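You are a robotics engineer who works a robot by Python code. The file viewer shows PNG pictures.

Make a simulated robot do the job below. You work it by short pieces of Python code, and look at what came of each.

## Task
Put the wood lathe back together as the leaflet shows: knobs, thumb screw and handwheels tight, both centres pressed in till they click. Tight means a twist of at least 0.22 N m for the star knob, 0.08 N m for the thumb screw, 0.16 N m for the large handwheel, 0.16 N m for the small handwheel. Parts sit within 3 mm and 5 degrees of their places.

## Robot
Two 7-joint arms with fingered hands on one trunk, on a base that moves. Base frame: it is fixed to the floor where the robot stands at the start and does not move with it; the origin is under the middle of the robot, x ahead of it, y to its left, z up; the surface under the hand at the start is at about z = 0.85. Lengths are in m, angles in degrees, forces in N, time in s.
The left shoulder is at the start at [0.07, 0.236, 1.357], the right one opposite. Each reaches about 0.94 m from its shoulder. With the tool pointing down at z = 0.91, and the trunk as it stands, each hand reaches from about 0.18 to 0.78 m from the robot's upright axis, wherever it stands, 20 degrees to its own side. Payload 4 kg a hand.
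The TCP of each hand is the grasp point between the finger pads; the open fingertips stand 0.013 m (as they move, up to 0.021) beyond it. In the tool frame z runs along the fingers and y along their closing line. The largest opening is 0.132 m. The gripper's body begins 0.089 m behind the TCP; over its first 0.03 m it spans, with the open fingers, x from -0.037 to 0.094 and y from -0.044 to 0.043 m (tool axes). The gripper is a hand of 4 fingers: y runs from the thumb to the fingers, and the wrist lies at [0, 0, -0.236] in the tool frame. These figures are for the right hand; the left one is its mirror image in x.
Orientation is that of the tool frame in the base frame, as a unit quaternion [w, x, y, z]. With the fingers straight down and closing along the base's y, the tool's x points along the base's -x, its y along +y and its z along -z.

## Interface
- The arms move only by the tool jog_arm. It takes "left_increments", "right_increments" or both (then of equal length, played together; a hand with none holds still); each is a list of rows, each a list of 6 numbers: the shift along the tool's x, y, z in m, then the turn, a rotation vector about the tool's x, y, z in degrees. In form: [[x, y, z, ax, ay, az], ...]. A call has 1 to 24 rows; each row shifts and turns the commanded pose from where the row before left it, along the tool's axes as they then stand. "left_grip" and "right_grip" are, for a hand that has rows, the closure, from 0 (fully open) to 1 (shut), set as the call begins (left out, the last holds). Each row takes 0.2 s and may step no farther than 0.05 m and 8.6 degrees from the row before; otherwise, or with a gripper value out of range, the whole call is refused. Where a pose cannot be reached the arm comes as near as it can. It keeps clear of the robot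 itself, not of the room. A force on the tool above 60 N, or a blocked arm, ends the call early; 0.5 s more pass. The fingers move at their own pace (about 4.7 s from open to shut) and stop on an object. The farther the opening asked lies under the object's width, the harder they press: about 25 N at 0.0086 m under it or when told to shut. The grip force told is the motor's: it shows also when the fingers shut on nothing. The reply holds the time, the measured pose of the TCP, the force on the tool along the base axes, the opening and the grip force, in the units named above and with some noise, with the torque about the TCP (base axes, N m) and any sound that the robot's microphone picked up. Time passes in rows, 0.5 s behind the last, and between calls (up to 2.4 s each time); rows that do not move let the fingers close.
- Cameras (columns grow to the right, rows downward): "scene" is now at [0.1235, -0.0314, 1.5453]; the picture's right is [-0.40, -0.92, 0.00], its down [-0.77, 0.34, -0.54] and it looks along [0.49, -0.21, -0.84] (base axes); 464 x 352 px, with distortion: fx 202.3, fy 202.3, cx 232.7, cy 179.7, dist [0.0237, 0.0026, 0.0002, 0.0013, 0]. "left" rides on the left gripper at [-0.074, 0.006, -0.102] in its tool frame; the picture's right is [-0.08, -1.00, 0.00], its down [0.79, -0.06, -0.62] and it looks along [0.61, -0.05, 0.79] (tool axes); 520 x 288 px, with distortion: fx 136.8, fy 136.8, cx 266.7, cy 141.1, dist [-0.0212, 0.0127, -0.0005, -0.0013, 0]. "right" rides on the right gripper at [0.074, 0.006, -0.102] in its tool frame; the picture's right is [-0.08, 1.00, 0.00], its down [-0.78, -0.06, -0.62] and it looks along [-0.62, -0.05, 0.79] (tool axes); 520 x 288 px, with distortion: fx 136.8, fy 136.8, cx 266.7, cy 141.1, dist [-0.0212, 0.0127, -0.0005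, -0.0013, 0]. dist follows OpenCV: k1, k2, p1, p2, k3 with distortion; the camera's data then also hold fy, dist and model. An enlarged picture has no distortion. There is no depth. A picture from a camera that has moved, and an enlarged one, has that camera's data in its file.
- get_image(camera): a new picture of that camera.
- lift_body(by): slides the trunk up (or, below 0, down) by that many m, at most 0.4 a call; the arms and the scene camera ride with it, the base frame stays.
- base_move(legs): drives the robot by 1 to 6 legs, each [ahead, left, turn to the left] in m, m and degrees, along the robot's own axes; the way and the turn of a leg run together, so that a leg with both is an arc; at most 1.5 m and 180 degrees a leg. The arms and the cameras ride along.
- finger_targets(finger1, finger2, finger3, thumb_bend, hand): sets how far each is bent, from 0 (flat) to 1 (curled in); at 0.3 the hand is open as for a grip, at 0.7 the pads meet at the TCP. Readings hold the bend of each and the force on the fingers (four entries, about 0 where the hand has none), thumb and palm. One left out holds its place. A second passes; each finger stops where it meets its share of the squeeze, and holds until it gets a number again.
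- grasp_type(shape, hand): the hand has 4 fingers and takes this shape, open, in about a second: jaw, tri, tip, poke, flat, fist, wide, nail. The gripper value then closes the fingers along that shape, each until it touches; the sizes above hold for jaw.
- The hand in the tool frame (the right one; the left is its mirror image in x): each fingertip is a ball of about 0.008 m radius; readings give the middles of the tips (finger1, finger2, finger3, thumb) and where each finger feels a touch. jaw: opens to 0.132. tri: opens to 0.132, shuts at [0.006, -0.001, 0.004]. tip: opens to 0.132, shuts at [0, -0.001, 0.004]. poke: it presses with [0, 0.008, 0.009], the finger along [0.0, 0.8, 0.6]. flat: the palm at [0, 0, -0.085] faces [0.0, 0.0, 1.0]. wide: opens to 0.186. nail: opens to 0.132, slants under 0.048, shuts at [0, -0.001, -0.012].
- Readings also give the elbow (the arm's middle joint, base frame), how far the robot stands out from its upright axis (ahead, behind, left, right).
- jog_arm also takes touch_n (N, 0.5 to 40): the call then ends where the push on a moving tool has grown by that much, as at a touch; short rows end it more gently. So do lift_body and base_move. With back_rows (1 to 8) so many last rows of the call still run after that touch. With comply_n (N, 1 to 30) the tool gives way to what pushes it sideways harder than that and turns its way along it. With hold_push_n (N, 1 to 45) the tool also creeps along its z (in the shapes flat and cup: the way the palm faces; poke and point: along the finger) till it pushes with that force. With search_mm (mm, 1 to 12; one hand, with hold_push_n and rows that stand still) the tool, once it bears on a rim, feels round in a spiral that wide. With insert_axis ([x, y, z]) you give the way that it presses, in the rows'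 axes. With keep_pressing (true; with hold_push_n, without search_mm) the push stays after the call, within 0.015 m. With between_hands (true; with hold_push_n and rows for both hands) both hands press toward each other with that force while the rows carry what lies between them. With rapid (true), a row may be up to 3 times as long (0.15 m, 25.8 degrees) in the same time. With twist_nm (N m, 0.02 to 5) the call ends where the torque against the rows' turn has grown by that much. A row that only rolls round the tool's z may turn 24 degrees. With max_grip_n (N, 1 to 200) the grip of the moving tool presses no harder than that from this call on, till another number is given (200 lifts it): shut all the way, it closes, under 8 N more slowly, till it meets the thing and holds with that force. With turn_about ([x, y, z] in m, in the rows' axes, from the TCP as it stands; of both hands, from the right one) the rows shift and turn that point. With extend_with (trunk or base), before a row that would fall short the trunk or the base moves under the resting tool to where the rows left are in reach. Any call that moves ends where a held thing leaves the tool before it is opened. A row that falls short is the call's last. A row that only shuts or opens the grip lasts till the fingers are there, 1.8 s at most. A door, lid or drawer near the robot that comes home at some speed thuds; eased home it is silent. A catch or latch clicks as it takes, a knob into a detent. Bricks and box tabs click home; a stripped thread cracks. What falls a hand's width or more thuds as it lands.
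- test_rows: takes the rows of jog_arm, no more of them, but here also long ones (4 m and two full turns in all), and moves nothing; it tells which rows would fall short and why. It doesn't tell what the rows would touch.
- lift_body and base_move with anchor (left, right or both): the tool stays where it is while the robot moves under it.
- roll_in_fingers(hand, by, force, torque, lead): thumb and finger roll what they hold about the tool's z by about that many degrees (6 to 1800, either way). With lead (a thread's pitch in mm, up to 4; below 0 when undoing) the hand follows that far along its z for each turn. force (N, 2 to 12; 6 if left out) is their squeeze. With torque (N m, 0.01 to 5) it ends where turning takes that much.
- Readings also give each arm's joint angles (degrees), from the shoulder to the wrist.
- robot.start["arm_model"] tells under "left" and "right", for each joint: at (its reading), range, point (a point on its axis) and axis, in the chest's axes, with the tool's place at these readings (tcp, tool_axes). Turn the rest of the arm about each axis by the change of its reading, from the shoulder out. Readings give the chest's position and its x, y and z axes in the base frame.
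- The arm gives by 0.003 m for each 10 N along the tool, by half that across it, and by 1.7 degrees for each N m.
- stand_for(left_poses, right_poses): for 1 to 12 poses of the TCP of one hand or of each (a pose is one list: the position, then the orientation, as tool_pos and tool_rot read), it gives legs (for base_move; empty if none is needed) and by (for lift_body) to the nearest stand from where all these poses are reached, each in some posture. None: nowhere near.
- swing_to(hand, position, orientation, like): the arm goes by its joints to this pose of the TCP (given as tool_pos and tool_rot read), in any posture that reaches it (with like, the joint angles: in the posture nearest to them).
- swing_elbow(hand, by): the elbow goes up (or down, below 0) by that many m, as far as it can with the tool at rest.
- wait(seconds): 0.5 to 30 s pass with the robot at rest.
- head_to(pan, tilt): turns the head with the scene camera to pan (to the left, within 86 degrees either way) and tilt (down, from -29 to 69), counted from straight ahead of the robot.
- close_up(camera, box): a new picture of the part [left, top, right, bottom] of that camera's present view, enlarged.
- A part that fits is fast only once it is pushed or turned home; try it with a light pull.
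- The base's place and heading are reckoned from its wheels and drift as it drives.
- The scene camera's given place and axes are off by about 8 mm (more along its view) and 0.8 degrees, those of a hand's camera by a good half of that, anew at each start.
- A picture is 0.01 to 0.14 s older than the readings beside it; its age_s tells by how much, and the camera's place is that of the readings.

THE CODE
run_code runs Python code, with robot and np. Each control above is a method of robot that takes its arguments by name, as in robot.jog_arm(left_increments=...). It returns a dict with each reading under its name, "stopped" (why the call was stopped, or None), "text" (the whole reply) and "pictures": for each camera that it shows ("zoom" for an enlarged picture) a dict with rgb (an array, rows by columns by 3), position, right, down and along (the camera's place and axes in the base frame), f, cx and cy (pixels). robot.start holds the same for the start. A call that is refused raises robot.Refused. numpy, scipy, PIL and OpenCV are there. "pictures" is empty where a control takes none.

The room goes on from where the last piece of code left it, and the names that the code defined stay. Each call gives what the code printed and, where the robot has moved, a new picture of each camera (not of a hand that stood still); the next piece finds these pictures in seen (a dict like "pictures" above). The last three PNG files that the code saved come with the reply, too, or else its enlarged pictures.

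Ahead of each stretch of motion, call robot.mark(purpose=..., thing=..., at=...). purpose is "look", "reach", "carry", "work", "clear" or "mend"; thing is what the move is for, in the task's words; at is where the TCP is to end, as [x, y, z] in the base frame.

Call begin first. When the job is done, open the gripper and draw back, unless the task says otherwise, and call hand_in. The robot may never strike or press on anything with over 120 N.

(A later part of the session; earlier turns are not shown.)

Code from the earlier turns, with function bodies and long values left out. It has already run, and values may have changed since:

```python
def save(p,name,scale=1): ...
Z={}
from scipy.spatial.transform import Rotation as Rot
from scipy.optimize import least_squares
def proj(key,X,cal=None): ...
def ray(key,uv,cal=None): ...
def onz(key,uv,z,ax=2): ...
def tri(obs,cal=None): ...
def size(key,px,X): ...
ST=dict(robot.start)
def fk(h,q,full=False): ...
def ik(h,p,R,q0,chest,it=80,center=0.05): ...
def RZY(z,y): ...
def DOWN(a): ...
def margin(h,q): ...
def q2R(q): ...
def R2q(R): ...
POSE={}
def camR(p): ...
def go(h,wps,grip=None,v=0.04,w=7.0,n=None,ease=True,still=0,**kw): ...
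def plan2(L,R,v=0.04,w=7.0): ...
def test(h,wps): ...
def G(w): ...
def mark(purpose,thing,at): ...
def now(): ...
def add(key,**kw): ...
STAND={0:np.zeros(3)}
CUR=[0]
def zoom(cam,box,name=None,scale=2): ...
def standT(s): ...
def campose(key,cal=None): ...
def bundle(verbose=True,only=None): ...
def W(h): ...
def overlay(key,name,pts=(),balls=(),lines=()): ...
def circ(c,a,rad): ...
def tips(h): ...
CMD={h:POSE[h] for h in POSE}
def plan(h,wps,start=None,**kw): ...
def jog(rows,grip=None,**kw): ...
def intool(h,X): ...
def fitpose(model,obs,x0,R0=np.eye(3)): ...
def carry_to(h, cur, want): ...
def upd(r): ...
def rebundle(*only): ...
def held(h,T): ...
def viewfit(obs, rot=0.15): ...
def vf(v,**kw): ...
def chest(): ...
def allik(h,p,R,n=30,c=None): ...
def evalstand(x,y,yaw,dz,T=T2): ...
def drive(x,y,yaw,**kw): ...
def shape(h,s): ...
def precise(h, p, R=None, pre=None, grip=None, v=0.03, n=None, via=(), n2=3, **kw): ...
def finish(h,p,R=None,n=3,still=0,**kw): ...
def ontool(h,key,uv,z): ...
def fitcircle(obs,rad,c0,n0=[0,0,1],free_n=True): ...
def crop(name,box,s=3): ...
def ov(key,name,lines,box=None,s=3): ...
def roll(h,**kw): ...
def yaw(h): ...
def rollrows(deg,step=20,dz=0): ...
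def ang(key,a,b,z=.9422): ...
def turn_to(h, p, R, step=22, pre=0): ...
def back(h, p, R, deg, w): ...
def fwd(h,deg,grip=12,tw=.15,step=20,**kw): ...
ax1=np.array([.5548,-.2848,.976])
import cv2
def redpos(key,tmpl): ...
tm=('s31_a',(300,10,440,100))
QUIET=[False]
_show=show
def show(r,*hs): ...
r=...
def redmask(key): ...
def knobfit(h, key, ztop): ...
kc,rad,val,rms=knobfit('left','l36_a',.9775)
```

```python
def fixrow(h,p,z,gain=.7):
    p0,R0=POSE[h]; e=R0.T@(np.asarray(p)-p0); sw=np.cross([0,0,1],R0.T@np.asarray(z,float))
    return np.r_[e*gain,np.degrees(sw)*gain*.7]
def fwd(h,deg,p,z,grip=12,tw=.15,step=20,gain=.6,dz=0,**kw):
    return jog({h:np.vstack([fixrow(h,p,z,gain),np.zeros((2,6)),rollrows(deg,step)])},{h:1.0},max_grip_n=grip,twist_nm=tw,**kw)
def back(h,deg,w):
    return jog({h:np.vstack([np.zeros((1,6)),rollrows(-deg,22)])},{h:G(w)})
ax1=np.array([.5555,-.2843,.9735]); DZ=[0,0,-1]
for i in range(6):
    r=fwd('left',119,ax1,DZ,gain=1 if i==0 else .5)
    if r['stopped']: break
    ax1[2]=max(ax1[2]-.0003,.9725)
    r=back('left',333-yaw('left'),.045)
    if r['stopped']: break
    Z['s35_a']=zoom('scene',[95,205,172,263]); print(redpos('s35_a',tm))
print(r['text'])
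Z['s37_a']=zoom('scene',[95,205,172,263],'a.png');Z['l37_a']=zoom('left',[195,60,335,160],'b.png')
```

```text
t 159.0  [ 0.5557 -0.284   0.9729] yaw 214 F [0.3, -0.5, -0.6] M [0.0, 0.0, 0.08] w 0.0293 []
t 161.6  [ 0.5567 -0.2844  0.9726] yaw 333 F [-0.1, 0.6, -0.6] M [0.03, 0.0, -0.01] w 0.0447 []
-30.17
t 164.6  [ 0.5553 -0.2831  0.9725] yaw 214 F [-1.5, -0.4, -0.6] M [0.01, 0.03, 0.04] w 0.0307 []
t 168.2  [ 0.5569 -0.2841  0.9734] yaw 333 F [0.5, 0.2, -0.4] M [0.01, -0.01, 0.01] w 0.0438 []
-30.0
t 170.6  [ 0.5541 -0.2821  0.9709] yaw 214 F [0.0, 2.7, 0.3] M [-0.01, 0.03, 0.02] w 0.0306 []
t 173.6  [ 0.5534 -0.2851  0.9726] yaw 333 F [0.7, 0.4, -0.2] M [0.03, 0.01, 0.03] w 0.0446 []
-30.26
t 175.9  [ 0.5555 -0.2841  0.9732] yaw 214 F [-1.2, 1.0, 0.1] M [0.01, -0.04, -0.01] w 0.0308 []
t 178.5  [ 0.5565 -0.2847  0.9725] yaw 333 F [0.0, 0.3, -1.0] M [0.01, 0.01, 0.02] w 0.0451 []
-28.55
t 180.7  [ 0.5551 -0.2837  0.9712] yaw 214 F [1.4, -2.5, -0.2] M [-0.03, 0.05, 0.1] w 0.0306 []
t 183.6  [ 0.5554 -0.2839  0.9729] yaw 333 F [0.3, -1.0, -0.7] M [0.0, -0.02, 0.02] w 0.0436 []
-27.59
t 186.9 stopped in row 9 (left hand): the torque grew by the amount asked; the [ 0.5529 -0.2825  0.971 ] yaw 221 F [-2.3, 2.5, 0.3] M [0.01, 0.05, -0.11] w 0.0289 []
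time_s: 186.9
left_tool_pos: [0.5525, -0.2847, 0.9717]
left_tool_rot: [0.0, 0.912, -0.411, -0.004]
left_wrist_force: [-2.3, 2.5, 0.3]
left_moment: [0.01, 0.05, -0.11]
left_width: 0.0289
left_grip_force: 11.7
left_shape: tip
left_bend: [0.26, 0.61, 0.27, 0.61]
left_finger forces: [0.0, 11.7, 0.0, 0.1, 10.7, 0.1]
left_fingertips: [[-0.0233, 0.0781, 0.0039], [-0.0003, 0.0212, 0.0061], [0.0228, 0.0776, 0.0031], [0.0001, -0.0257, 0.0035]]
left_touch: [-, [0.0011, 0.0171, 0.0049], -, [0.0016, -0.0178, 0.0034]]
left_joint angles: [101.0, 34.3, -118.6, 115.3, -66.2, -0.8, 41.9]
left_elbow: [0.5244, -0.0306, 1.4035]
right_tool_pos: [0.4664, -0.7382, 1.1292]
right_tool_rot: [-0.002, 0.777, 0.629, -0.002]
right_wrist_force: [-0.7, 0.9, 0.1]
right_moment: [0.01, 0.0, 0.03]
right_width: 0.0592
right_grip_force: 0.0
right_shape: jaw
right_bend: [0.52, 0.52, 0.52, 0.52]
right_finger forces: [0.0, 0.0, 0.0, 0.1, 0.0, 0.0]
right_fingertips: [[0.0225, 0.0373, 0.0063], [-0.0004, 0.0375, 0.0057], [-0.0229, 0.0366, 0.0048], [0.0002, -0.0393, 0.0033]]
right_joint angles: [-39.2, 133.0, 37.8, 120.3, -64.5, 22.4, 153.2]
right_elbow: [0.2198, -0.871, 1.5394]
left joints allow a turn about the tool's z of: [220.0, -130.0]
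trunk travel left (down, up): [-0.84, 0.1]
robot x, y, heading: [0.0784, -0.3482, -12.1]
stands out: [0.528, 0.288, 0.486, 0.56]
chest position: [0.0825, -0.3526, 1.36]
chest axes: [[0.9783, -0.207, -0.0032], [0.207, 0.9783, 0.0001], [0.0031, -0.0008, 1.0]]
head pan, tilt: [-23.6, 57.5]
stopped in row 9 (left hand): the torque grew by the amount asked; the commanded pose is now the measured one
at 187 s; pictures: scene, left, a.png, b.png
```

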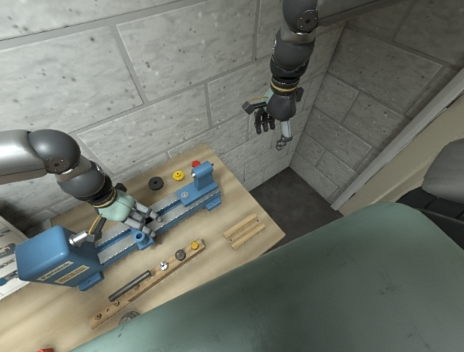

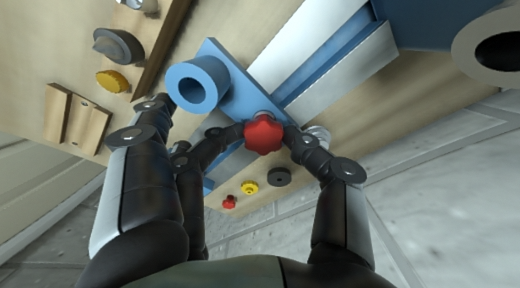

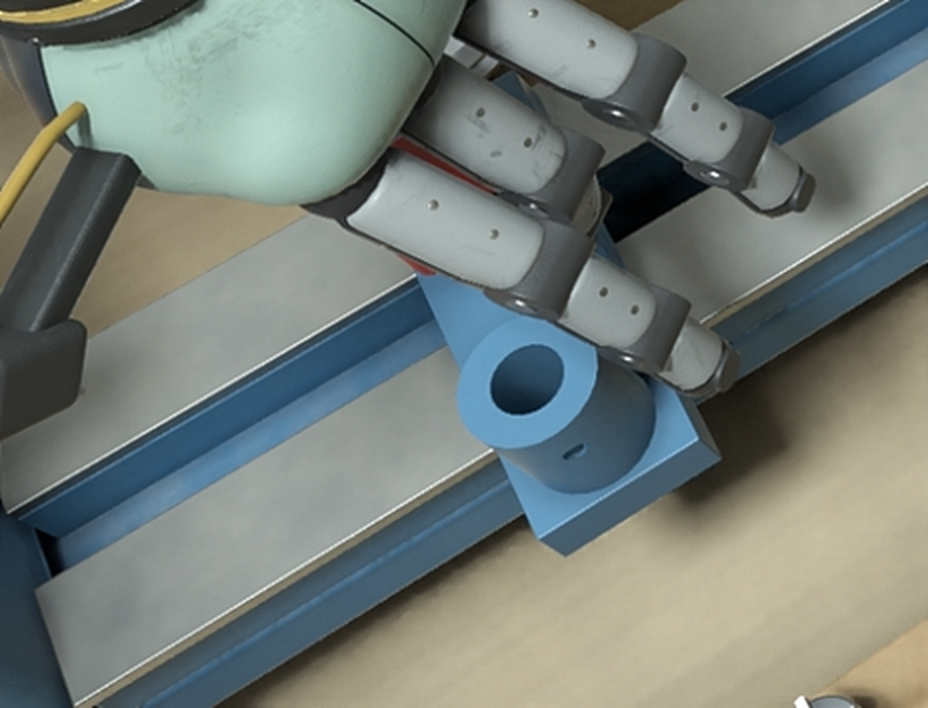

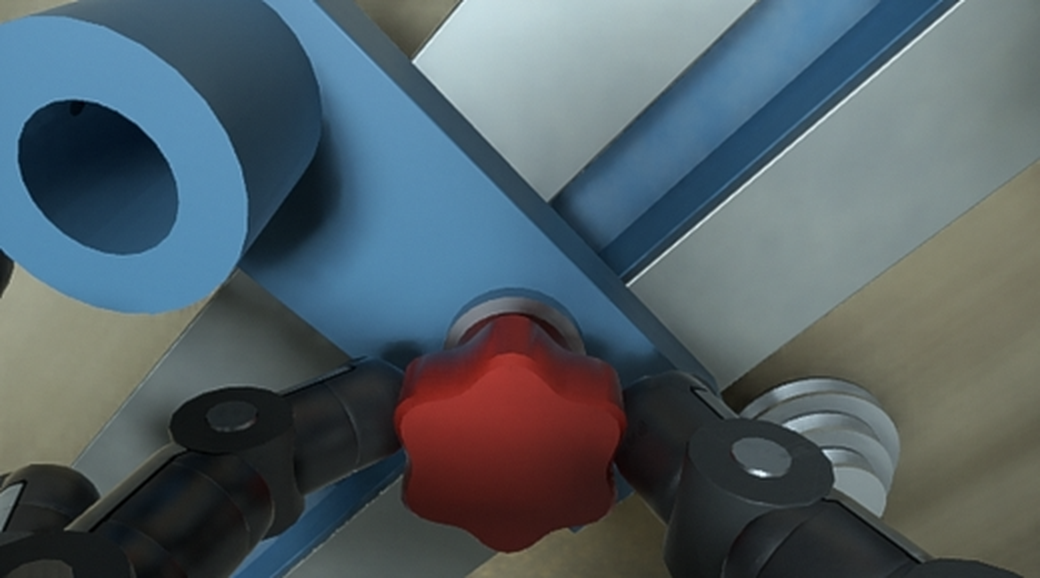

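```python
QUIET[0]=False
r=back('left',62,.045)
Z['l38_a']=zoom('left',[205,95,325,162]); kc,rad,val,rms=knobfit('left','l38_a',.9765); print(kc,val,rms,intool('left',kc))
r=jog({'left':np.vstack([fixrow('left',[kc[0],kc[1],.973],DZ,.8),np.zeros((3,6))])},{'left':1.0},max_grip_n=25)
print(r['left_fingertips'])
r=jog({'left':rollrows(42,2.5)},twist_nm=.3)
Z['s39_a']=zoom('scene',[95,205,172,263],'a.png');Z['l39_a']=zoom('left',[195,60,335,160],'b.png')
print(yaw('left'),knobfit('left','l39_a',.9765))
```

```text
t 189.2 stopped: None
  * left joints allow a turn about the tool's z of [280.0, -70.0]
  left pos [ 0.5539 -0.2831  0.972 ] cmd-pos [-1.   0.6 -1. ] z [-0.0003  0.0004 -1.    ] y [ 0.2458 -0.9693 -0.0004]
   F [1.1, -0.1, -0.1] M [0.01, 0.04, -0.01] w 0.0441 gf 0.1 ff [0.1, 0.0, 0.1, 0.0, 0.0, 0.1] q [97.0, 36.0, -113.3, 115.0, -70.2, -2.9, 103.4]
[ 0.5547 -0.2846  0.9765] 43.658995232252764 0.12201142854626218 [ 0.0004  0.0016 -0.0045]
t 190.4 stopped: None
  * left_mean force [0.21, -0.13, 0.16]
  * left_touch [None, [-0.0008, 0.017, 0.0058], None, [-0.0011, -0.019, 0.0026]]
  * left joints allow a turn about the tool's z of [280.0, -70.0]
  left pos [ 0.5553 -0.2861  0.972 ] cmd-pos [-1.8  2.5 -0.3] z [ 0.0001 -0.0001 -1.    ] y [ 0.2408 -0.9706  0.0001]
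   F [-0.1, 0.1, 0.7] M [-0.03, 0.0, 0.03] w 0.0299 gf 24.8 ff [0.0, 21.6, 0.0, 0.0, 21.6, 0.0] q [97.0, 35.7, -113.2, 114.7, -70.2, -2.8, 103.1]
[[-0.0234, 0.0974, -0.0068], [0.0002, 0.0224, 0.0044], [0.0233, 0.0966, -0.0066], [-0.0001, -0.0249, 0.0035]]
t 192.0 stopped: stopped in row 5 (left hand): the torque grew by the amount asked; the commanded pose is now the measured one
  * left_touch [None, [0.0008, 0.0178, 0.005], None, [-0.0012, -0.0171, 0.0019]]
  * left joints allow a turn about the tool's z of [270.0, -80.0]
  * stopped in row 5 (left hand) the torque grew by the amount asked; the commanded pose is now the measured one
  left pos [ 0.5558 -0.2854  0.9724] cmd-pos [0. 0. 0.] z [-0.0046 -0.0013 -1.    ] y [ 0.0819 -0.9966  0.0009]
   F [-1.1, -0.2, -0.1] M [-0.02, -0.01, 0.19] w 0.0297 gf 24.8 ff [0.0, 21.3, 0.1, 0.1, 21.7, 0.0] q [97.2, 35.7, -113.5, 114.5, -69.9, -2.4, 93.7]
274.69634278233065 (array([ 0.5547, -0.2854,  0.9765]), np.float64(0.01720327029827751), np.float64(41.41707184186845), np.float64(0.2772267361948999))
at 192 s; pictures: scene, left, a.png, b.png
```

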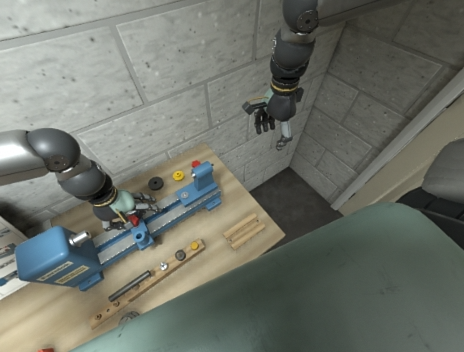

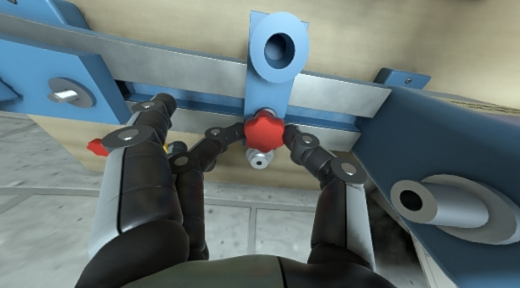

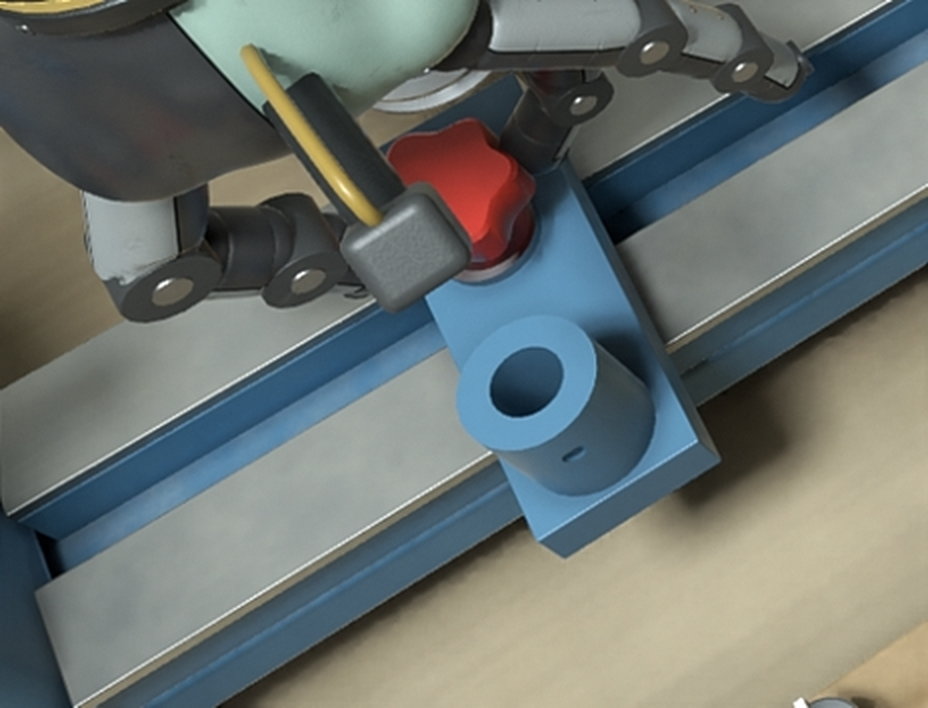

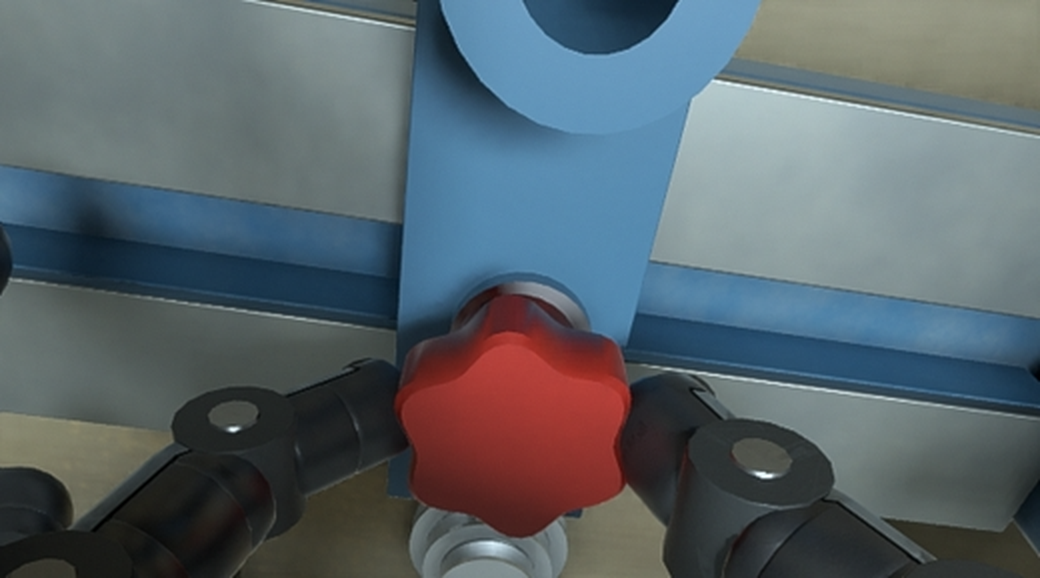

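```python
r=jog({'left':np.vstack([rollrows(5,1.7),np.zeros((2,6))])})
Z['l40_a']=zoom('left',[195,60,335,160],'b.png'); print(yaw('left'),knobfit('left','l40_a',.9765))
```

```text
t 193.1 stopped: None
  * left_mean force [0.87, -0.82, 0.24]
  * left_touch [None, [0.0007, 0.0173, 0.005], None, [0.0001, -0.0179, 0.0035]]
  * left joints allow a turn about the tool's z of [270.0, -80.0]
  left pos [ 0.5556 -0.283   0.9718] cmd-pos [ 0.2 -2.5  0.6] z [-0.0055 -0.0008 -1.    ] y [-0.0027 -1.      0.0008]
   F [1.7, -0.3, -0.3] M [-0.02, -0.04, 0.32] w 0.0295 gf 24.9 ff [0.0, 21.8, 0.0, 0.0, 21.1, 0.1] q [97.4, 35.7, -113.8, 114.6, -69.7, -2.3, 88.8]
269.8474928808987 (array([ 0.5546, -0.2831,  0.9765]), np.float64(0.016997207242916177), np.float64(38.50231695775919), np.float64(0.2639845265125535))
at 193 s; pictures: scene, left, b.png
```

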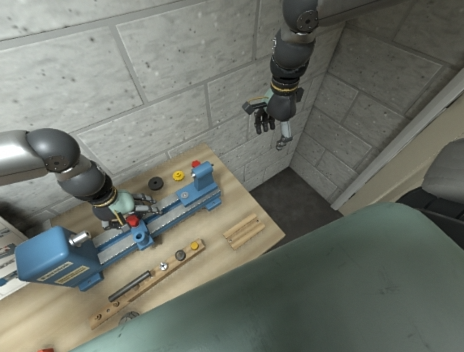

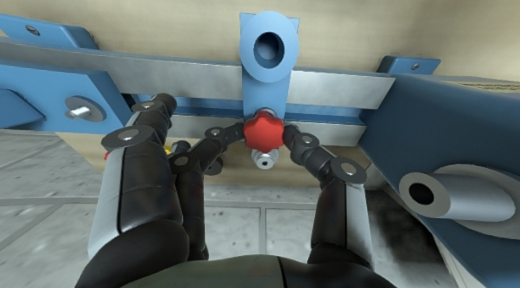

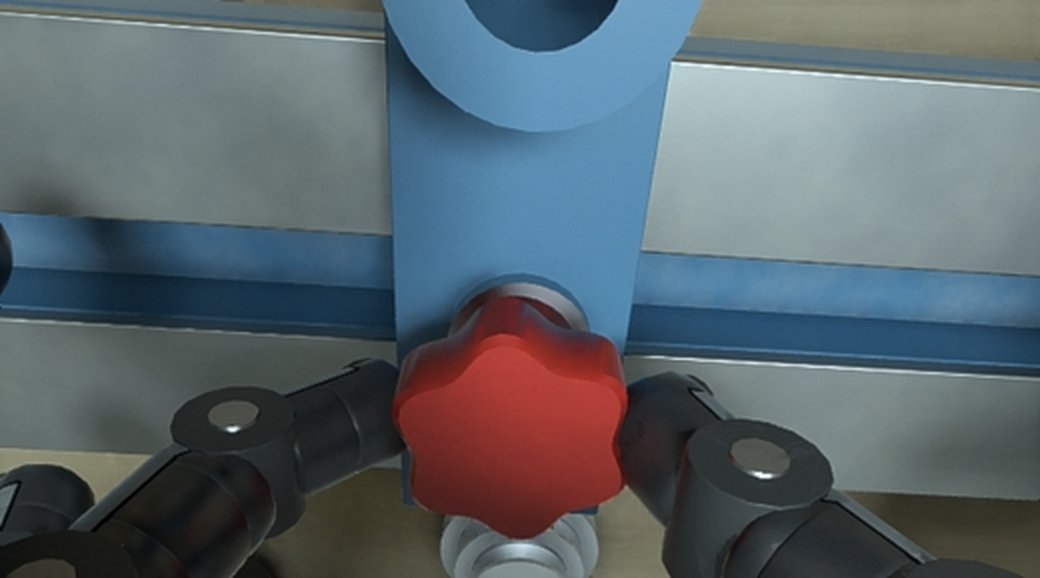

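```python
print('banjo',ang('l40_a',(387,45),(398,365)),ang('l40_a',(671,62),(624,370)),'rail',ang('l40_a',(0,12),(1040,87),.9249)-90)
Z['l40_w']=zoom('left',[70,70,400,254],'a.png'); print(ST['left_fingertips'])
mark('clear','star knob',POSE['left'][0]+[0,0,.06])
r=jog({'left':np.zeros((1,6))},{'left':G(.05)}); print(ST['left_fingertips'])
Z['l41_w']=zoom('left',[70,70,400,254],'b.png')
Z['s41_a']=zoom('scene',[55,150,185,249],'c.png')
```

```text
banjo -0.2867745422747087 0.4910803735877594 rail 0.1222993776834187
[[-0.0235, 0.0778, 0.0047], [0.0002, 0.0224, 0.0044], [0.0223, 0.0778, 0.0031], [0.0001, -0.0241, 0.0035]]
t 194.8 stopped: None
  * left_mean force [0.43, -0.04, -0.12]
  * left joints allow a turn about the tool's z of [270.0, -80.0]
  left pos [ 0.5545 -0.2841  0.9734] cmd-pos [ 1.2 -1.3 -1. ] z [-0.0073  0.0004 -1.    ] y [-0.0147 -0.9999 -0.0003]
   F [0.0, 0.5, -0.1] M [0.0, -0.01, 0.03] w 0.05 gf 0.1 ff [0.0, 0.0, 0.0, 0.0, 0.1, 0.0] q [97.5, 35.6, -113.8, 114.6, -69.8, -2.2, 88.3]
[[-0.0231, 0.099, -0.009], [-0.0005, 0.0329, 0.0044], [0.0225, 0.1028, -0.0117], [-0.0001, -0.0346, 0.0032]]
at 195 s; pictures: scene, left, a.png, b.png, c.png
```

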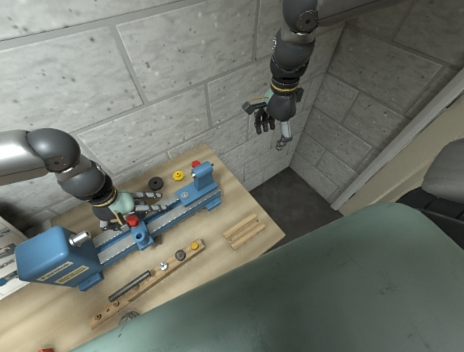

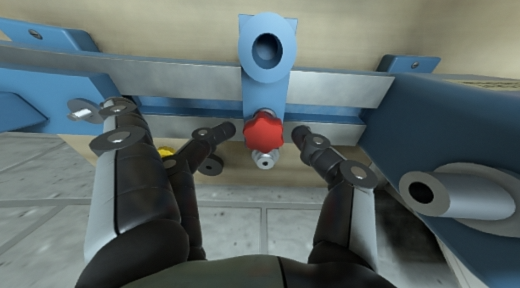

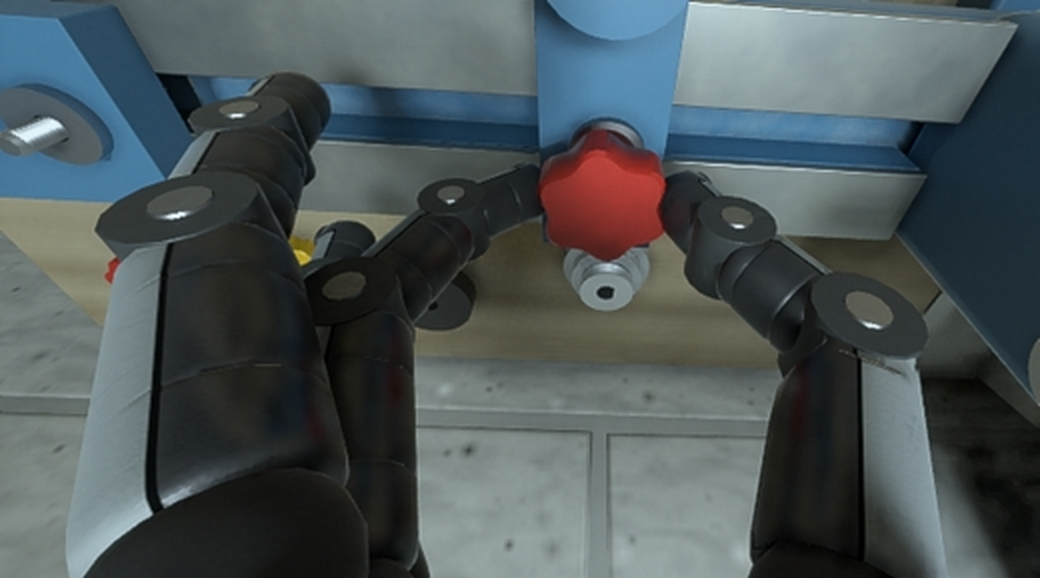

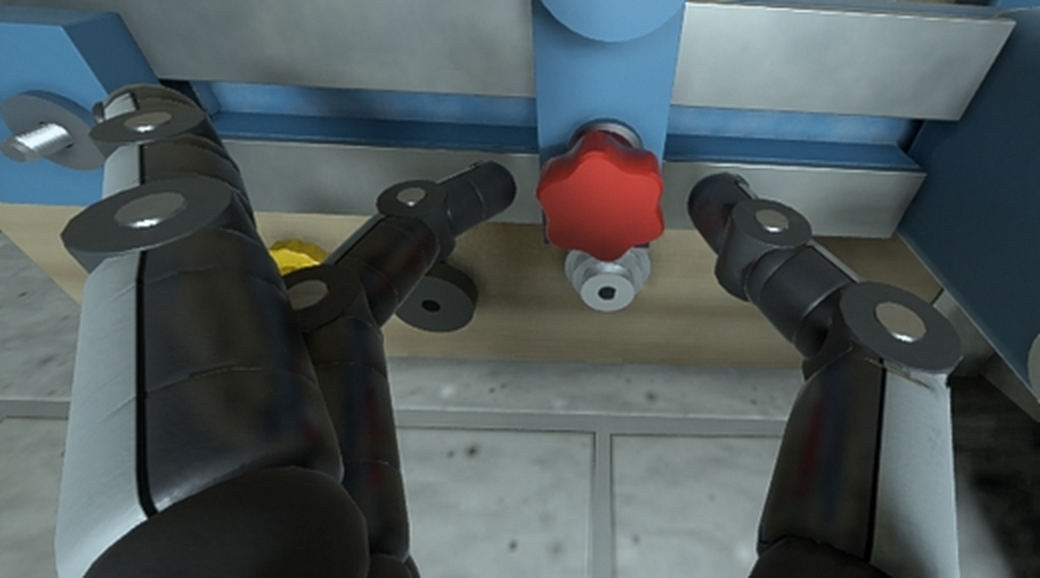

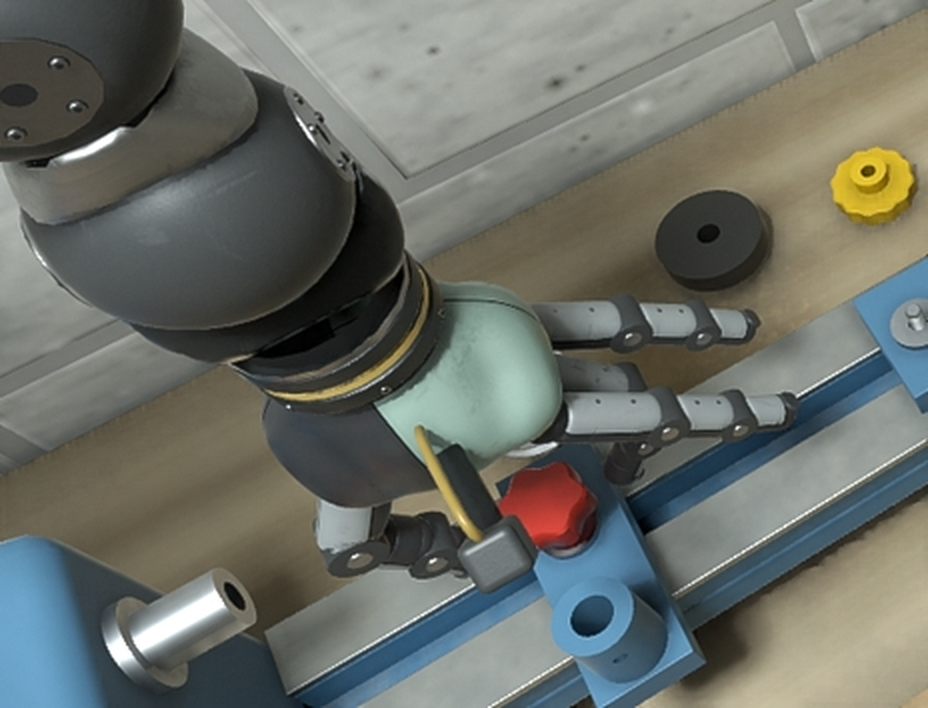

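```python
for n,a,b in [('tPIP',(900,321),(356,556)),('tDIP',(771,220),(436,561)),('iPIP',(150,208),(668,433)),('iDIP',(148,121),(740,428))]:
    print(n,intool('left',tri(dict(l41_w=a,s41_a=b))))
def ontoolx(h,key,uv,x):
    o,d=ray(key,uv); p,R=POSE[h]; o=(o-p)@R; d=d@R; return o+d*(x-o[0])/d[0]
for n,uv,x in [('mPIP',(308,294),-.0105),('mDIP',(412,196),-.0095),('mPIPc',(344,285),-.0105),('mDIPc',(451,194),-.0095),('tPIPc',(869,310),-.012),('tDIPc',(737,216),-.011),('iPIPc',(180,202),-.0335),('iDIPc',(238,109),-.0325)]: print(n,ontoolx('left','l41_w',uv,x))
p,R=POSE['left']
print('cam',[ontool('left','s41_a',uv,-.112) for uv in [(458,545),(510,517),(532,565),(480,592)]])
L=[circ(p+R@[0,0,z],R[:,2],rr) for z,rr in [(-.15,.035),(-.175,.037),(-.236,.045)]]
overlay('s41_a','a.png',lines=L,balls=[(p+R@[0,0,-.236],.045),(p+R@[-.076,.006,-.106],.018),(p+R@[-.023,.036,-.085],.012),(p+R@[0,-.034,-.08],.014)])
```

```text
tPIP [-0.0074 -0.0573 -0.044 ]
tDIP [-0.0066 -0.0418 -0.012 ]
iPIP [-0.0322  0.0615 -0.0514]
iDIP [-0.0309  0.084  -0.0252]
mPIP [-0.0105  0.052  -0.0459]
mDIP [-0.0095  0.046  -0.0136]
mPIPc [-0.0105  0.0471 -0.0434]
mDIPc [-0.0095  0.0374 -0.0119]
tPIPc [-0.012  -0.0487 -0.0451]
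tDIPc [-0.011  -0.031  -0.0166]
iPIPc [-0.0335  0.0573 -0.0511]
iDIPc [-0.0325  0.0706 -0.0207]
cam [array([-0.0682, -0.0055, -0.112 ]), array([-0.0686,  0.0122, -0.112 ]), array([-0.0893,  0.0125, -0.112 ]), array([-0.0883, -0.0048, -0.112 ])]
at 195 s; pictures: a.png
```

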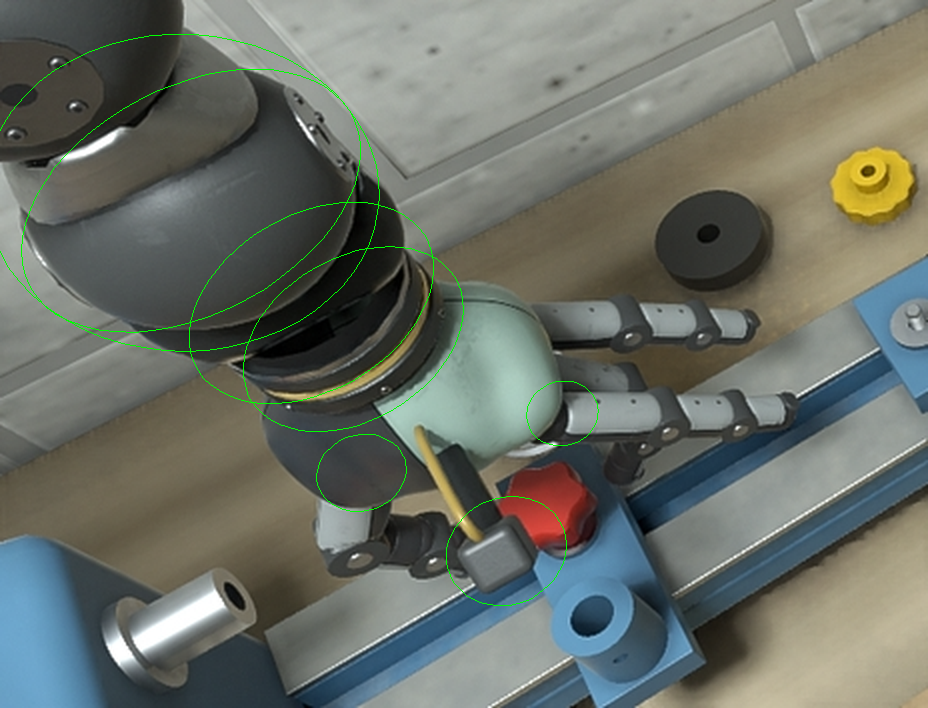

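```python
def chain(pts,r,n=4):
    out=[]
    for a,b in zip(pts[:-1],pts[1:]):
        for t in np.linspace(0,1,n,endpoint=False): out.append(np.r_[np.array(a)*(1-t)+np.array(b)*t,r])
    return out+[np.r_[pts[-1],r]]
def handsph(h,w,shape='tip'):
    d=w-.0295; S=[]; N=[]
    def A(n,l): S.extend(l); N.extend([n]*len(l))
    fin=lambda x:[(x,w/2+.008,.005),(x,.0374+d*.42,-.012),(x,.047+d*.24,-.044),(x,.033,-.087)]
    A('mid',chain(fin(0),.01)); A('thumb',chain([(0,-w/2-.0095,.003),(0,-.0335-d*.4,-.013),(0,-.051-d*.25,-.044),(0,-.034,-.087)],.0112))
    for x in (-.023,.023):
        if shape=='jaw': A('outer',chain(fin(x),.01))
        else:
            A('idle',chain([(x,.103,-.012),(x,.084,-.025),(x,.0615,-.051),(x,.033,-.087)],.0105)); A('idle',chain([(x,.078,.004),(x,.0706,-.021),(x,.057,-.051)],.0105)); A('idle',[np.array([x,.093,-.005,.01])])
    A('palm',[np.array([x,y,z,.015]) for x in (-.024,-.008,.008,.024) for y in (-.03,-.01,.01,.03) for z in (-.1,-.122)])
    A('wrist',chain([(0,0,-.15),(0,0,-.2)],.036,3)+[np.array([0,0,-.236,.047])])
    s=1 if h=='right' else -1
    A('cam',[np.array([s*.078,.005,-.108,.02]),np.array([s*.05,.005,-.118,.012])]); A('block',[np.array([-s*.04,-.03,-.115,.016])])
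    return np.array(S),N
def box(lo,hi): return ('b',np.array(lo,float),np.array(hi,float))
def cyl(ax,c,r,a,b): return ('c',ax,np.array(c,float),r,a,b)
ENV={'table':box([.265,-.68,.8],[.811,.405,.85]),'wall':box([.811,-2,0],[1,2,3]),'bed':box([.509,-.573,.85],[.599,-.05,.925]),'head':box([.511,-.149,.85],[.598,-.054,1.062]),
'footL':box([.492,-.122,.85],[.616,-.064,.876]),'footR':box([.492,-.561,.85],[.616,-.503,.876]),
'nose':cyl(1,[.5547,1.025],.0115,-.1865,-.149),'collar':cyl(1,[.5547,1.025],.018,-.156,-.044),'hstud':cyl(1,[.5547,1.025],.006,-.05,-.03),
'tbase':box([.522,-.568,.925],[.586,-.4355,.9422]),'tcol':box([.5415,-.569,.94],[.5665,-.502,1.01]),'barrel':cyl(1,[.554,1.025],.02,-.571,-.5075),'quill':cyl(1,[.554,1.025],.0115,-.51,-.4994),'tstud':cyl(1,[.554,1.025],.004,-.585,-.57),
'banjo':box([.475,-.304,.925],[.597,-.262,.9422]),'post':cyl(2,[.4925,-.283],.0163,.94,.983),'knob1':cyl(2,[.5547,-.283],.0185,.94,.9765),
'rack':box([.387,-.423,.85],[.423,-.165,.881]),'pegs':box([.387,-.165,.85],[.423,-.058,.856]),'peg2':cyl(2,[.405,-.132],.007,.85,.871),'drive':cyl(2,[.405,-.292],.0107,.88,.911),'live':cyl(2,[.405,-.348],.0153,.88,.903),'cone':cyl(2,[.405,-.348],.005,.9,.922),'thumbs':cyl(2,[.405,-.399],.012,.88,.894),
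'bar':cyl(1,[.405,.926],.0087,-.258,-.147),'cracked':cyl(2,[.333,-.14],.029,.85,.882),'pulley':cyl(2,[.687,-.276],.029,.85,.882),'black':cyl(2,[.716,-.396],.029,.85,.873),'yellow':cyl(2,[.702,-.487],.024,.85,.872),'red2':cyl(2,[.6955,-.568],.0185,.85,.881),
'tstand':box([.325,-.64,.85],[.392,-.495,.861]),'tray':box([.30,.015,.85],[.425,.175,.885]),'motor':cyl(2,[.367,.29],.05,.85,1.03),'leaflet':('l',)}
def sdf(o,X):
    if o[0]=='b':
        q=np.maximum(o[1]-X,X-o[2]); return np.linalg.norm(np.maximum(q,0),axis=1)+np.minimum(q.max(1),0)
    if o[0]=='c':
        _,ax,c,r,a,b=o; q=np.stack([np.linalg.norm(np.delete(X,ax,1)-c,axis=1)-r,np.maximum(a-X[:,ax],X[:,ax]-b)],1)
    else:
        n=np.array([-.236,0,.19]);n/=np.linalg.norm(n); q=np.stack([(X-[.619,0,.85])@n,-.024-X[:,1],X[:,2]-1.09],1)
    return np.linalg.norm(np.maximum(q,0),axis=1)+np.minimum(q.max(1),0)
def clear(h,p,R,w,shape='tip',skip=(),env=None,extra=None,skipparts=()):
    S,N=handsph(h,w,shape); X=np.asarray(p)+S[:,:3]@R.T; rad=S[:,3]
    if extra is not None: X=np.vstack([X,extra[:,:3]]); rad=np.r_[rad,extra[:,3]]; N=N+['arm']*len(extra)
    best=(9,)
    for n,o in (env or ENV).items():
        if n in skip: continue
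        d=sdf(o,X)-rad
        for (a,b) in skipparts:
            if b==n: d[[i for i,x in enumerate(N) if x==a][:2]]=9
        i=d.argmin()
        if d[i]<best[0]: best=(round(float(d[i]),4),N[i],n)
    return best
def chestT():
    Rs,ts=standT(STAND[CUR[0]]); return chest(),Rs@np.array(ST['chest axes']).T
def wik(h,p,R,q0,it=50,dz=0):
    c,Rc=chestT(); c=c+[0,0,dz]; q,e,el=ik(h,Rc.T@(np.asarray(p)-c),Rc.T@R,q0,np.zeros(3),it=it)
    pts=fk(h,q,True)[2]@Rc.T+c
    return q,e,pts
def armsph(pts): return np.array(chain([pts[3],pts[4]],.048,6))
def check(h,poses,w,shape='tip',q0=None,skip=(),env=None,dz=0,**kw):
    q=np.array(q0 if q0 is not None else ST[h+'_joint angles'],float)
    for p,R in poses:
        q,e,pts=wik(h,p,R,q,dz=dz); print('  ',np.round(p,3),q.round(0),'err',round(e,4),'m',round(margin(h,q)),'elbow',pts[3].round(2),clear(h,p,R,w,shape,skip,env,armsph(pts),**kw))
    return q
print('knob2 by left'); check('left',[([.6955,-.568,.878],DOWN(200))],.046,skip=['red2'])
print('rest by left'); check('left',[([.405,-.203,z],DOWN(180)) for z in (1.0,.97,.93)]+[([.47,-.27,1.07],DOWN(180)),([.4925,-.283,1.02],DOWN(180))],.035,'jaw',skip=['bar'])
print('right at knob2')
for a in range(0,181,20): print(a,clear('right',[.6955,-.568,.878],DOWN(a),.046,skip=['red2']))
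print('right at stud2')
for a in range(-50,71,10): print(a,clear('right',[.5542,-.4556,.973],DOWN(a),.044),clear('right',[.5542,-.4556,.973],DOWN(a),.044,'jaw'))
QB=[90,30,-108,100,-65,0,60]
check('right',[([.68,-.6,1.05],DOWN(130)),([.6955,-.568,.878],DOWN(130)),([.68,-.45,1.0],DOWN(60)),([.5542,-.4556,.98],DOWN(40)),([.5542,-.4556,.98],DOWN(-20))],.044,q0=QB,skip=['red2'])
lob=np.array([onz('s9_b',uv,.881) for uv in [(648,41),(679,62),(671,88),(630,99),(597,80),(607,48)]]); c=lob.mean(0); print(c,np.degrees(np.arctan2(*(lob-c)[:,1::-1].T))%60)
```

```text
knob2 by left
   [ 0.696 -0.568  0.878] [  80.  -23. -147.   16.  -20.   62.   41.] err 0.183 m 0 elbow [ 0.46 -0.34  1.28] (-0.0051, 'idle', 'bed')
rest by left
   [ 0.405 -0.203  1.   ] [ 102.   49. -118.  144.  -73.  -11.   18.] err 0.0384 m 0 elbow [0.49 0.05 1.4 ] (0.0649, 'thumb', 'head')
   [ 0.405 -0.203  0.97 ] [  95.   48. -118.  144.  -73.  -17.   15.] err 0.0107 m 0 elbow [0.49 0.05 1.37] (0.0649, 'thumb', 'head')
   [ 0.405 -0.203  0.93 ] [  86.   49. -116.  140.  -72.  -24.   10.] err 0.0 m 4 elbow [0.49 0.05 1.33] (0.0346, 'mid', 'rack')
   [ 0.47 -0.27  1.07] [ 116.   38. -115.  137.  -70.    8.   18.] err 0.0 m 7 elbow [ 0.5  -0.    1.48] (0.0728, 'thumb', 'post')
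   [ 0.492 -0.283  1.02 ] [ 107.   35. -116.  129.  -69.    1.   13.] err 0.0 m 15 elbow [ 0.52 -0.02  1.43] (0.0233, 'mid', 'post')
right at knob2
0 (0.002, 'idle', 'wall')
20 (0.0003, 'idle', 'wall')
40 (0.0063, 'idle', 'yellow')
60 (-0.0085, 'idle', 'yellow')
80 (-0.0085, 'idle', 'yellow')
100 (-0.0085, 'idle', 'yellow')
120 (-0.0079, 'idle', 'yellow')
140 (-0.0077, 'idle', 'bed')
160 (-0.0187, 'idle', 'bed')
180 (-0.017, 'idle', 'bed')
right at stud2
-50 (-0.0113, 'idle', 'barrel') (-0.0117, 'outer', 'tcol')
-40 (-0.0023, 'idle', 'barrel') (-0.0053, 'outer', 'tcol')
-30 (0.0059, 'idle', 'barrel') (0.001, 'outer', 'tcol')
-20 (0.0144, 'idle', 'barrel') (0.0066, 'outer', 'tcol')
-10 (0.0158, 'mid', 'tbase') (0.0128, 'outer', 'tcol')
0 (0.0158, 'mid', 'tbase') (0.0158, 'mid', 'tbase')
10 (0.0158, 'mid', 'tbase') (0.0158, 'mid', 'tbase')
20 (0.0158, 'mid', 'tbase') (0.0158, 'mid', 'tbase')
30 (0.0158, 'mid', 'tbase') (0.0158, 'mid', 'tbase')
40 (0.0156, 'thumb', 'barrel') (0.0156, 'thumb', 'barrel')
50 (0.0071, 'thumb', 'barrel') (0.0071, 'thumb', 'barrel')
60 (-0.0017, 'thumb', 'barrel') (-0.0017, 'thumb', 'barrel')
70 (-0.0106, 'thumb', 'barrel') (-0.0106, 'thumb', 'barrel')
   [ 0.68 -0.6   1.05] [ 104.   13. -119.   67.  -71.   22.    3.] err 0.0 m 13 elbow [ 0.42 -0.71  1.43] (0.0256, 'idle', 'barrel')
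   [ 0.696 -0.568  0.878] [  78.    1. -106.   36.  -71.    6.  -14.] err 0.0 m 13 elbow [ 0.44 -0.64  1.28] (-0.0027, 'idle', 'footR')
   [ 0.68 -0.45  1.  ] [  96.   -5. -116.   56.  -71.   19.   82.] err 0.0 m 13 elbow [ 0.45 -0.6   1.39] (0.0491, 'idle', 'wall')
   [ 0.554 -0.456  0.98 ] [  97.    9. -112.   95.  -69.    5.  123.] err 0.0 m 15 elbow [ 0.43 -0.69  1.39] (0.0162, 'thumb', 'tcol')
   [ 0.554 -0.456  0.98 ] [ 85.  12. -95.  92. -84.  -5. 172.] err 0.0311 m 0 elbow [ 0.43 -0.71  1.33] (0.0172, 'idle', 'barrel')
[ 0.6977 -0.5701  0.881 ] [18.7765 19.544  27.1247 20.105  24.0002 21.9626]
at 195 s; pictures: none, as the robot has not moved
```

```python
def TILT(R,axis,deg): return Rot.from_rotvec(np.array(axis,float)*np.radians(deg)).as_matrix()@R
Rr=TILT(DOWN(180),[0,1,0],14); print(Rr[:,2])
check('left',[([.44,-.2,1.03],Rr)]+[([.406,-.203,z],Rr) for z in (1.0,.93)]+[([.43,-.22,1.06],Rr),([.49,-.28,1.07],Rr),([.4925,-.283,1.018],Rr)],.035,'jaw',skip=['bar'])
def swingcheck(h,p,R,like,w,shape):
    q1,e,pts=wik(h,p,R,like); q0=np.array(ST[h+'_joint angles']); c,Rc=chestT(); print(q1,e)
    for t in np.linspace(0,1,11):
        x,Rt,pts,_=fk(h,q0*(1-t)+q1*t,True); pts=pts@Rc.T+c; print('  ',(Rc@x+c).round(3),(Rc@Rt)[:,2].round(2),'elbow',pts[3].round(2),clear(h,Rc@x+c,Rc@Rt,w,shape,extra=armsph(pts)))
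    return q1
q1=swingcheck('right',[.66,-.66,1.08],DOWN(232),[104,13,-119,67,-71,22,-100],.06,'tip')
check('right',[([.69,-.585,.95],DOWN(232)),([.6965,-.569,.878],DOWN(232)),([.69,-.55,.97],DOWN(232)),([.67,-.44,1.03],DOWN(215)),([.6,-.41,1.03],DOWN(200)),([.5542,-.445,1.01],DOWN(200)),([.5542,-.4556,.98],DOWN(203)),([.5542,-.4556,.972],DOWN(203)),([.5542,-.4556,.972],DOWN(175)),([.5542,-.4556,.972],DOWN(138))],.046,q0=q1,skip=['red2'])
```

```text
[-0.2419  0.     -0.9703]
   [ 0.44 -0.2   1.03] [ 107.   52. -116.  134.  -74.   13.    1.] err 0.0 m 10 elbow [0.47 0.07 1.42] (0.0407, 'thumb', 'head')
   [ 0.406 -0.203  1.   ] [ 100.   52. -115.  138.  -73.    6.    5.] err 0.0 m 6 elbow [0.48 0.07 1.39] (0.0509, 'palm', 'head')
   [ 0.406 -0.203  0.93 ] [  85.   51. -113.  130.  -71.   -5.   -1.] err 0.0 m 13 elbow [0.48 0.06 1.33] (0.0293, 'thumb', 'rack')
   [ 0.43 -0.22  1.06] [ 112.   49. -115.  137.  -72.   18.    7.] err 0.0 m 7 elbow [0.48 0.06 1.44] (0.0672, 'thumb', 'head')
   [ 0.49 -0.28  1.07] [ 113.   36. -116.  121.  -70.   23.    4.] err 0.0 m 14 elbow [ 0.51 -0.01  1.46] (0.0667, 'thumb', 'post')
   [ 0.492 -0.283  1.018] [ 104.   36. -116.  118.  -69.   16.    2.] err 0.0 m 15 elbow [ 0.52 -0.02  1.42] (0.016, 'thumb', 'post')
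[ 109.3489   20.788  -121.4645   73.6875  -71.4812   24.0285 -102.0335] 3.795003818623851e-16
   [ 0.464 -0.735  1.131] [-0. -0. -1.] elbow [ 0.23 -0.87  1.54] (0.1638, 'idle', 'tstud')
   [ 0.45  -0.831  1.148] [ 0.09  0.04 -1.  ] elbow [ 0.14 -0.9   1.53] (0.2473, 'idle', 'wall')
   [ 0.425 -0.886  1.133] [ 0.17  0.14 -0.97] elbow [ 0.08 -0.92  1.48] (0.274, 'idle', 'wall')
   [ 0.415 -0.895  1.091] [ 0.24  0.28 -0.93] elbow [ 0.06 -0.94  1.42] (0.2774, 'idle', 'tstud')
   [ 0.431 -0.862  1.043] [ 0.27  0.44 -0.86] elbow [ 0.06 -0.94  1.35] (0.2235, 'idle', 'tstud')
   [ 0.467 -0.798  1.006] [ 0.24  0.57 -0.78] elbow [ 0.11 -0.94  1.29] (0.1548, 'idle', 'tstud')
   [ 0.508 -0.721  0.989] [ 0.16  0.65 -0.74] elbow [ 0.17 -0.92  1.27] (0.0726, 'idle', 'tstud')
   [ 0.545 -0.653  0.987] [ 0.04  0.65 -0.76] elbow [ 0.25 -0.9   1.27] (0.0282, 'idle', 'barrel')
   [ 0.576 -0.614  0.996] [-0.06  0.54 -0.84] elbow [ 0.32 -0.86  1.31] (0.0219, 'idle', 'barrel')
   [ 0.612 -0.616  1.021] [-0.08  0.31 -0.95] elbow [ 0.37 -0.81  1.38] (0.0339, 'idle', 'tstud')
   [ 0.66 -0.66  1.08] [-0.  0. -1.] elbow [ 0.39 -0.76  1.46] (0.0727, 'cam', 'wall')
   [ 0.69  -0.585  0.95 ] [  90.    8. -115.   55.  -69.   14. -104.] err 0.0 m 15 elbow [ 0.44 -0.69  1.35] (0.0426, 'cam', 'wall')
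   [ 0.696 -0.569  0.878] [  80.    1. -113.   38.  -68.   11. -112.] err 0.0 m 16 elbow [ 0.44 -0.64  1.29] (0.013, 'mid', 'table')
   [ 0.69 -0.55  0.97] [  93.    5. -116.   56.  -70.   16. -100.] err 0.0 m 14 elbow [ 0.44 -0.67  1.37] (0.0426, 'cam', 'wall')
   [ 0.67 -0.44  1.03] [ 101.   -5. -117.   62.  -70.   23.  -68.] err 0.0 m 14 elbow [ 0.44 -0.61  1.42] (0.013, 'idle', 'quill')
   [ 0.6  -0.41  1.03] [ 104.   -1. -114.   83.  -67.   17.  -38.] err 0.0 m 17 elbow [ 0.44 -0.63  1.44] (0.0314, 'idle', 'quill')
   [ 0.554 -0.445  1.01 ] [ 103.    7. -114.   97.  -66.   11.  -33.] err 0.0 m 18 elbow [ 0.43 -0.68  1.43] (0.0302, 'idle', 'barrel')
   [ 0.554 -0.456  0.98 ] [  99.    9. -114.   95.  -67.    6.  -39.] err 0.0 m 17 elbow [ 0.43 -0.69  1.4 ] (0.0146, 'idle', 'barrel')
   [ 0.554 -0.456  0.972] [  97.    9. -114.   95.  -67.    6.  -39.] err 0.0 m 17 elbow [ 0.43 -0.69  1.39] (0.0112, 'idle', 'barrel')
   [ 0.554 -0.456  0.972] [  97.    9. -114.   95.  -67.    5.  -11.] err 0.0 m 17 elbow [ 0.43 -0.69  1.39] (0.0148, 'mid', 'tbase')
   [ 0.554 -0.456  0.972] [  97.    9. -114.   95.  -67.    6.   26.] err 0.0 m 17 elbow [ 0.43 -0.69  1.39] (0.0142, 'thumb', 'barrel')
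at 195 s; pictures: none, as the robot has not moved
```

```python
mark('clear','star knob',[.44,-.21,1.04])
p=CMD['left'][0]
r=go('left',[(p+[0,0,.045],None),([.5,-.26,1.05],TILT(DOWN(225),[0,1,0],7)),([.44,-.21,1.04],Rr)],v=.035)
tw=np.array([.64,-.74,1.14]); q1=swingcheck('right',tw,DOWN(232),q1,.06,'jaw')
def swing(h,p,R,like):
    Rs,ts=standT(STAND[CUR[0]])
    r=robot.swing_to(hand=h,position=(Rs.T@(np.array(p)-ts)).tolist(),orientation=R2q(Rs.T@R),like=[float(x) for x in like]); upd(r); CMD[h]=POSE[h] if r['stopped'] else (np.array(p,float),R); show(r,h); return r
mark('reach','star knob',[.6965,-.569,.878])
try:
    r=swing('right',tw,DOWN(232),q1)
except robot.Refused as e: print('refused',e)
```

```text
t 198.7 stopped: None
  * left joints allow a turn about the tool's z of [170.0, -170.0]
  left pos [ 0.4408 -0.208   1.0395] cmd-pos [-0.8 -2.   0.5] z [-0.2399  0.0032 -0.9708] y [-0.9707  0.0091  0.24  ]
   F [-0.2, 0.1, -0.3] M [0.0, -0.01, 0.02] w 0.05 gf 0.0 ff [0.0, 0.1, 0.0, 0.0, 0.0, 0.0] q [112.4, 49.5, -120.3, 134.9, -70.1, 15.0, 3.3]
[ 117.603    27.8265 -126.566    74.2815  -74.6558   29.3824 -111.2698] 2.4755917017974726e-16
   [ 0.464 -0.734  1.132] [-0.  0. -1.] elbow [ 0.22 -0.87  1.54] (0.163, 'outer', 'tstud')
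   [ 0.447 -0.832  1.153] [ 0.08  0.03 -1.  ] elbow [ 0.14 -0.9   1.53] (0.2564, 'outer', 'tstud')
   [ 0.42  -0.889  1.143] [ 0.16  0.13 -0.98] elbow [ 0.08 -0.92  1.49] (0.3059, 'outer', 'tstud')
   [ 0.407 -0.901  1.107] [ 0.23  0.27 -0.93] elbow [ 0.05 -0.93  1.43] (0.3076, 'outer', 'tstud')
   [ 0.421 -0.873  1.063] [ 0.27  0.42 -0.87] elbow [ 0.06 -0.94  1.37] (0.2655, 'outer', 'table')
   [ 0.455 -0.817  1.03 ] [ 0.24  0.56 -0.79] elbow [ 0.1  -0.94  1.32] (0.2085, 'outer', 'tstud')
   [ 0.496 -0.752  1.015] [ 0.16  0.64 -0.75] elbow [ 0.16 -0.93  1.29] (0.1292, 'outer', 'tstud')
   [ 0.533 -0.697  1.016] [ 0.05  0.63 -0.77] elbow [ 0.23 -0.91  1.3 ] (0.0728, 'outer', 'tstud')
   [ 0.566 -0.671  1.031] [-0.04  0.52 -0.85] elbow [ 0.3  -0.88  1.34] (0.0557, 'outer', 'tstud')
   [ 0.602 -0.686  1.066] [-0.06  0.3  -0.95] elbow [ 0.34 -0.84  1.41] (0.0925, 'outer', 'tstud')
   [ 0.64 -0.74  1.14] [ 0.  0. -1.] elbow [ 0.36 -0.79  1.49] (0.0926, 'cam', 'wall')
t 205.8 stopped: None
  right pos [ 0.6395 -0.7404  1.14  ] cmd-pos [0.5 0.4 0. ] z [-0.0015  0.0022 -1.    ] y [-0.6132 -0.7899 -0.0008]
   F [-0.4, -0.4, 0.1] M [0.0, -0.01, 0.0] w 0.0589 gf 0.0 ff [0.0, 0.0, 0.0, 0.0, 0.0, 0.0] q [118.7, 28.5, -126.6, 75.9, -74.6, 29.5, -110.6]
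at 206 s; pictures: scene, right, left
```

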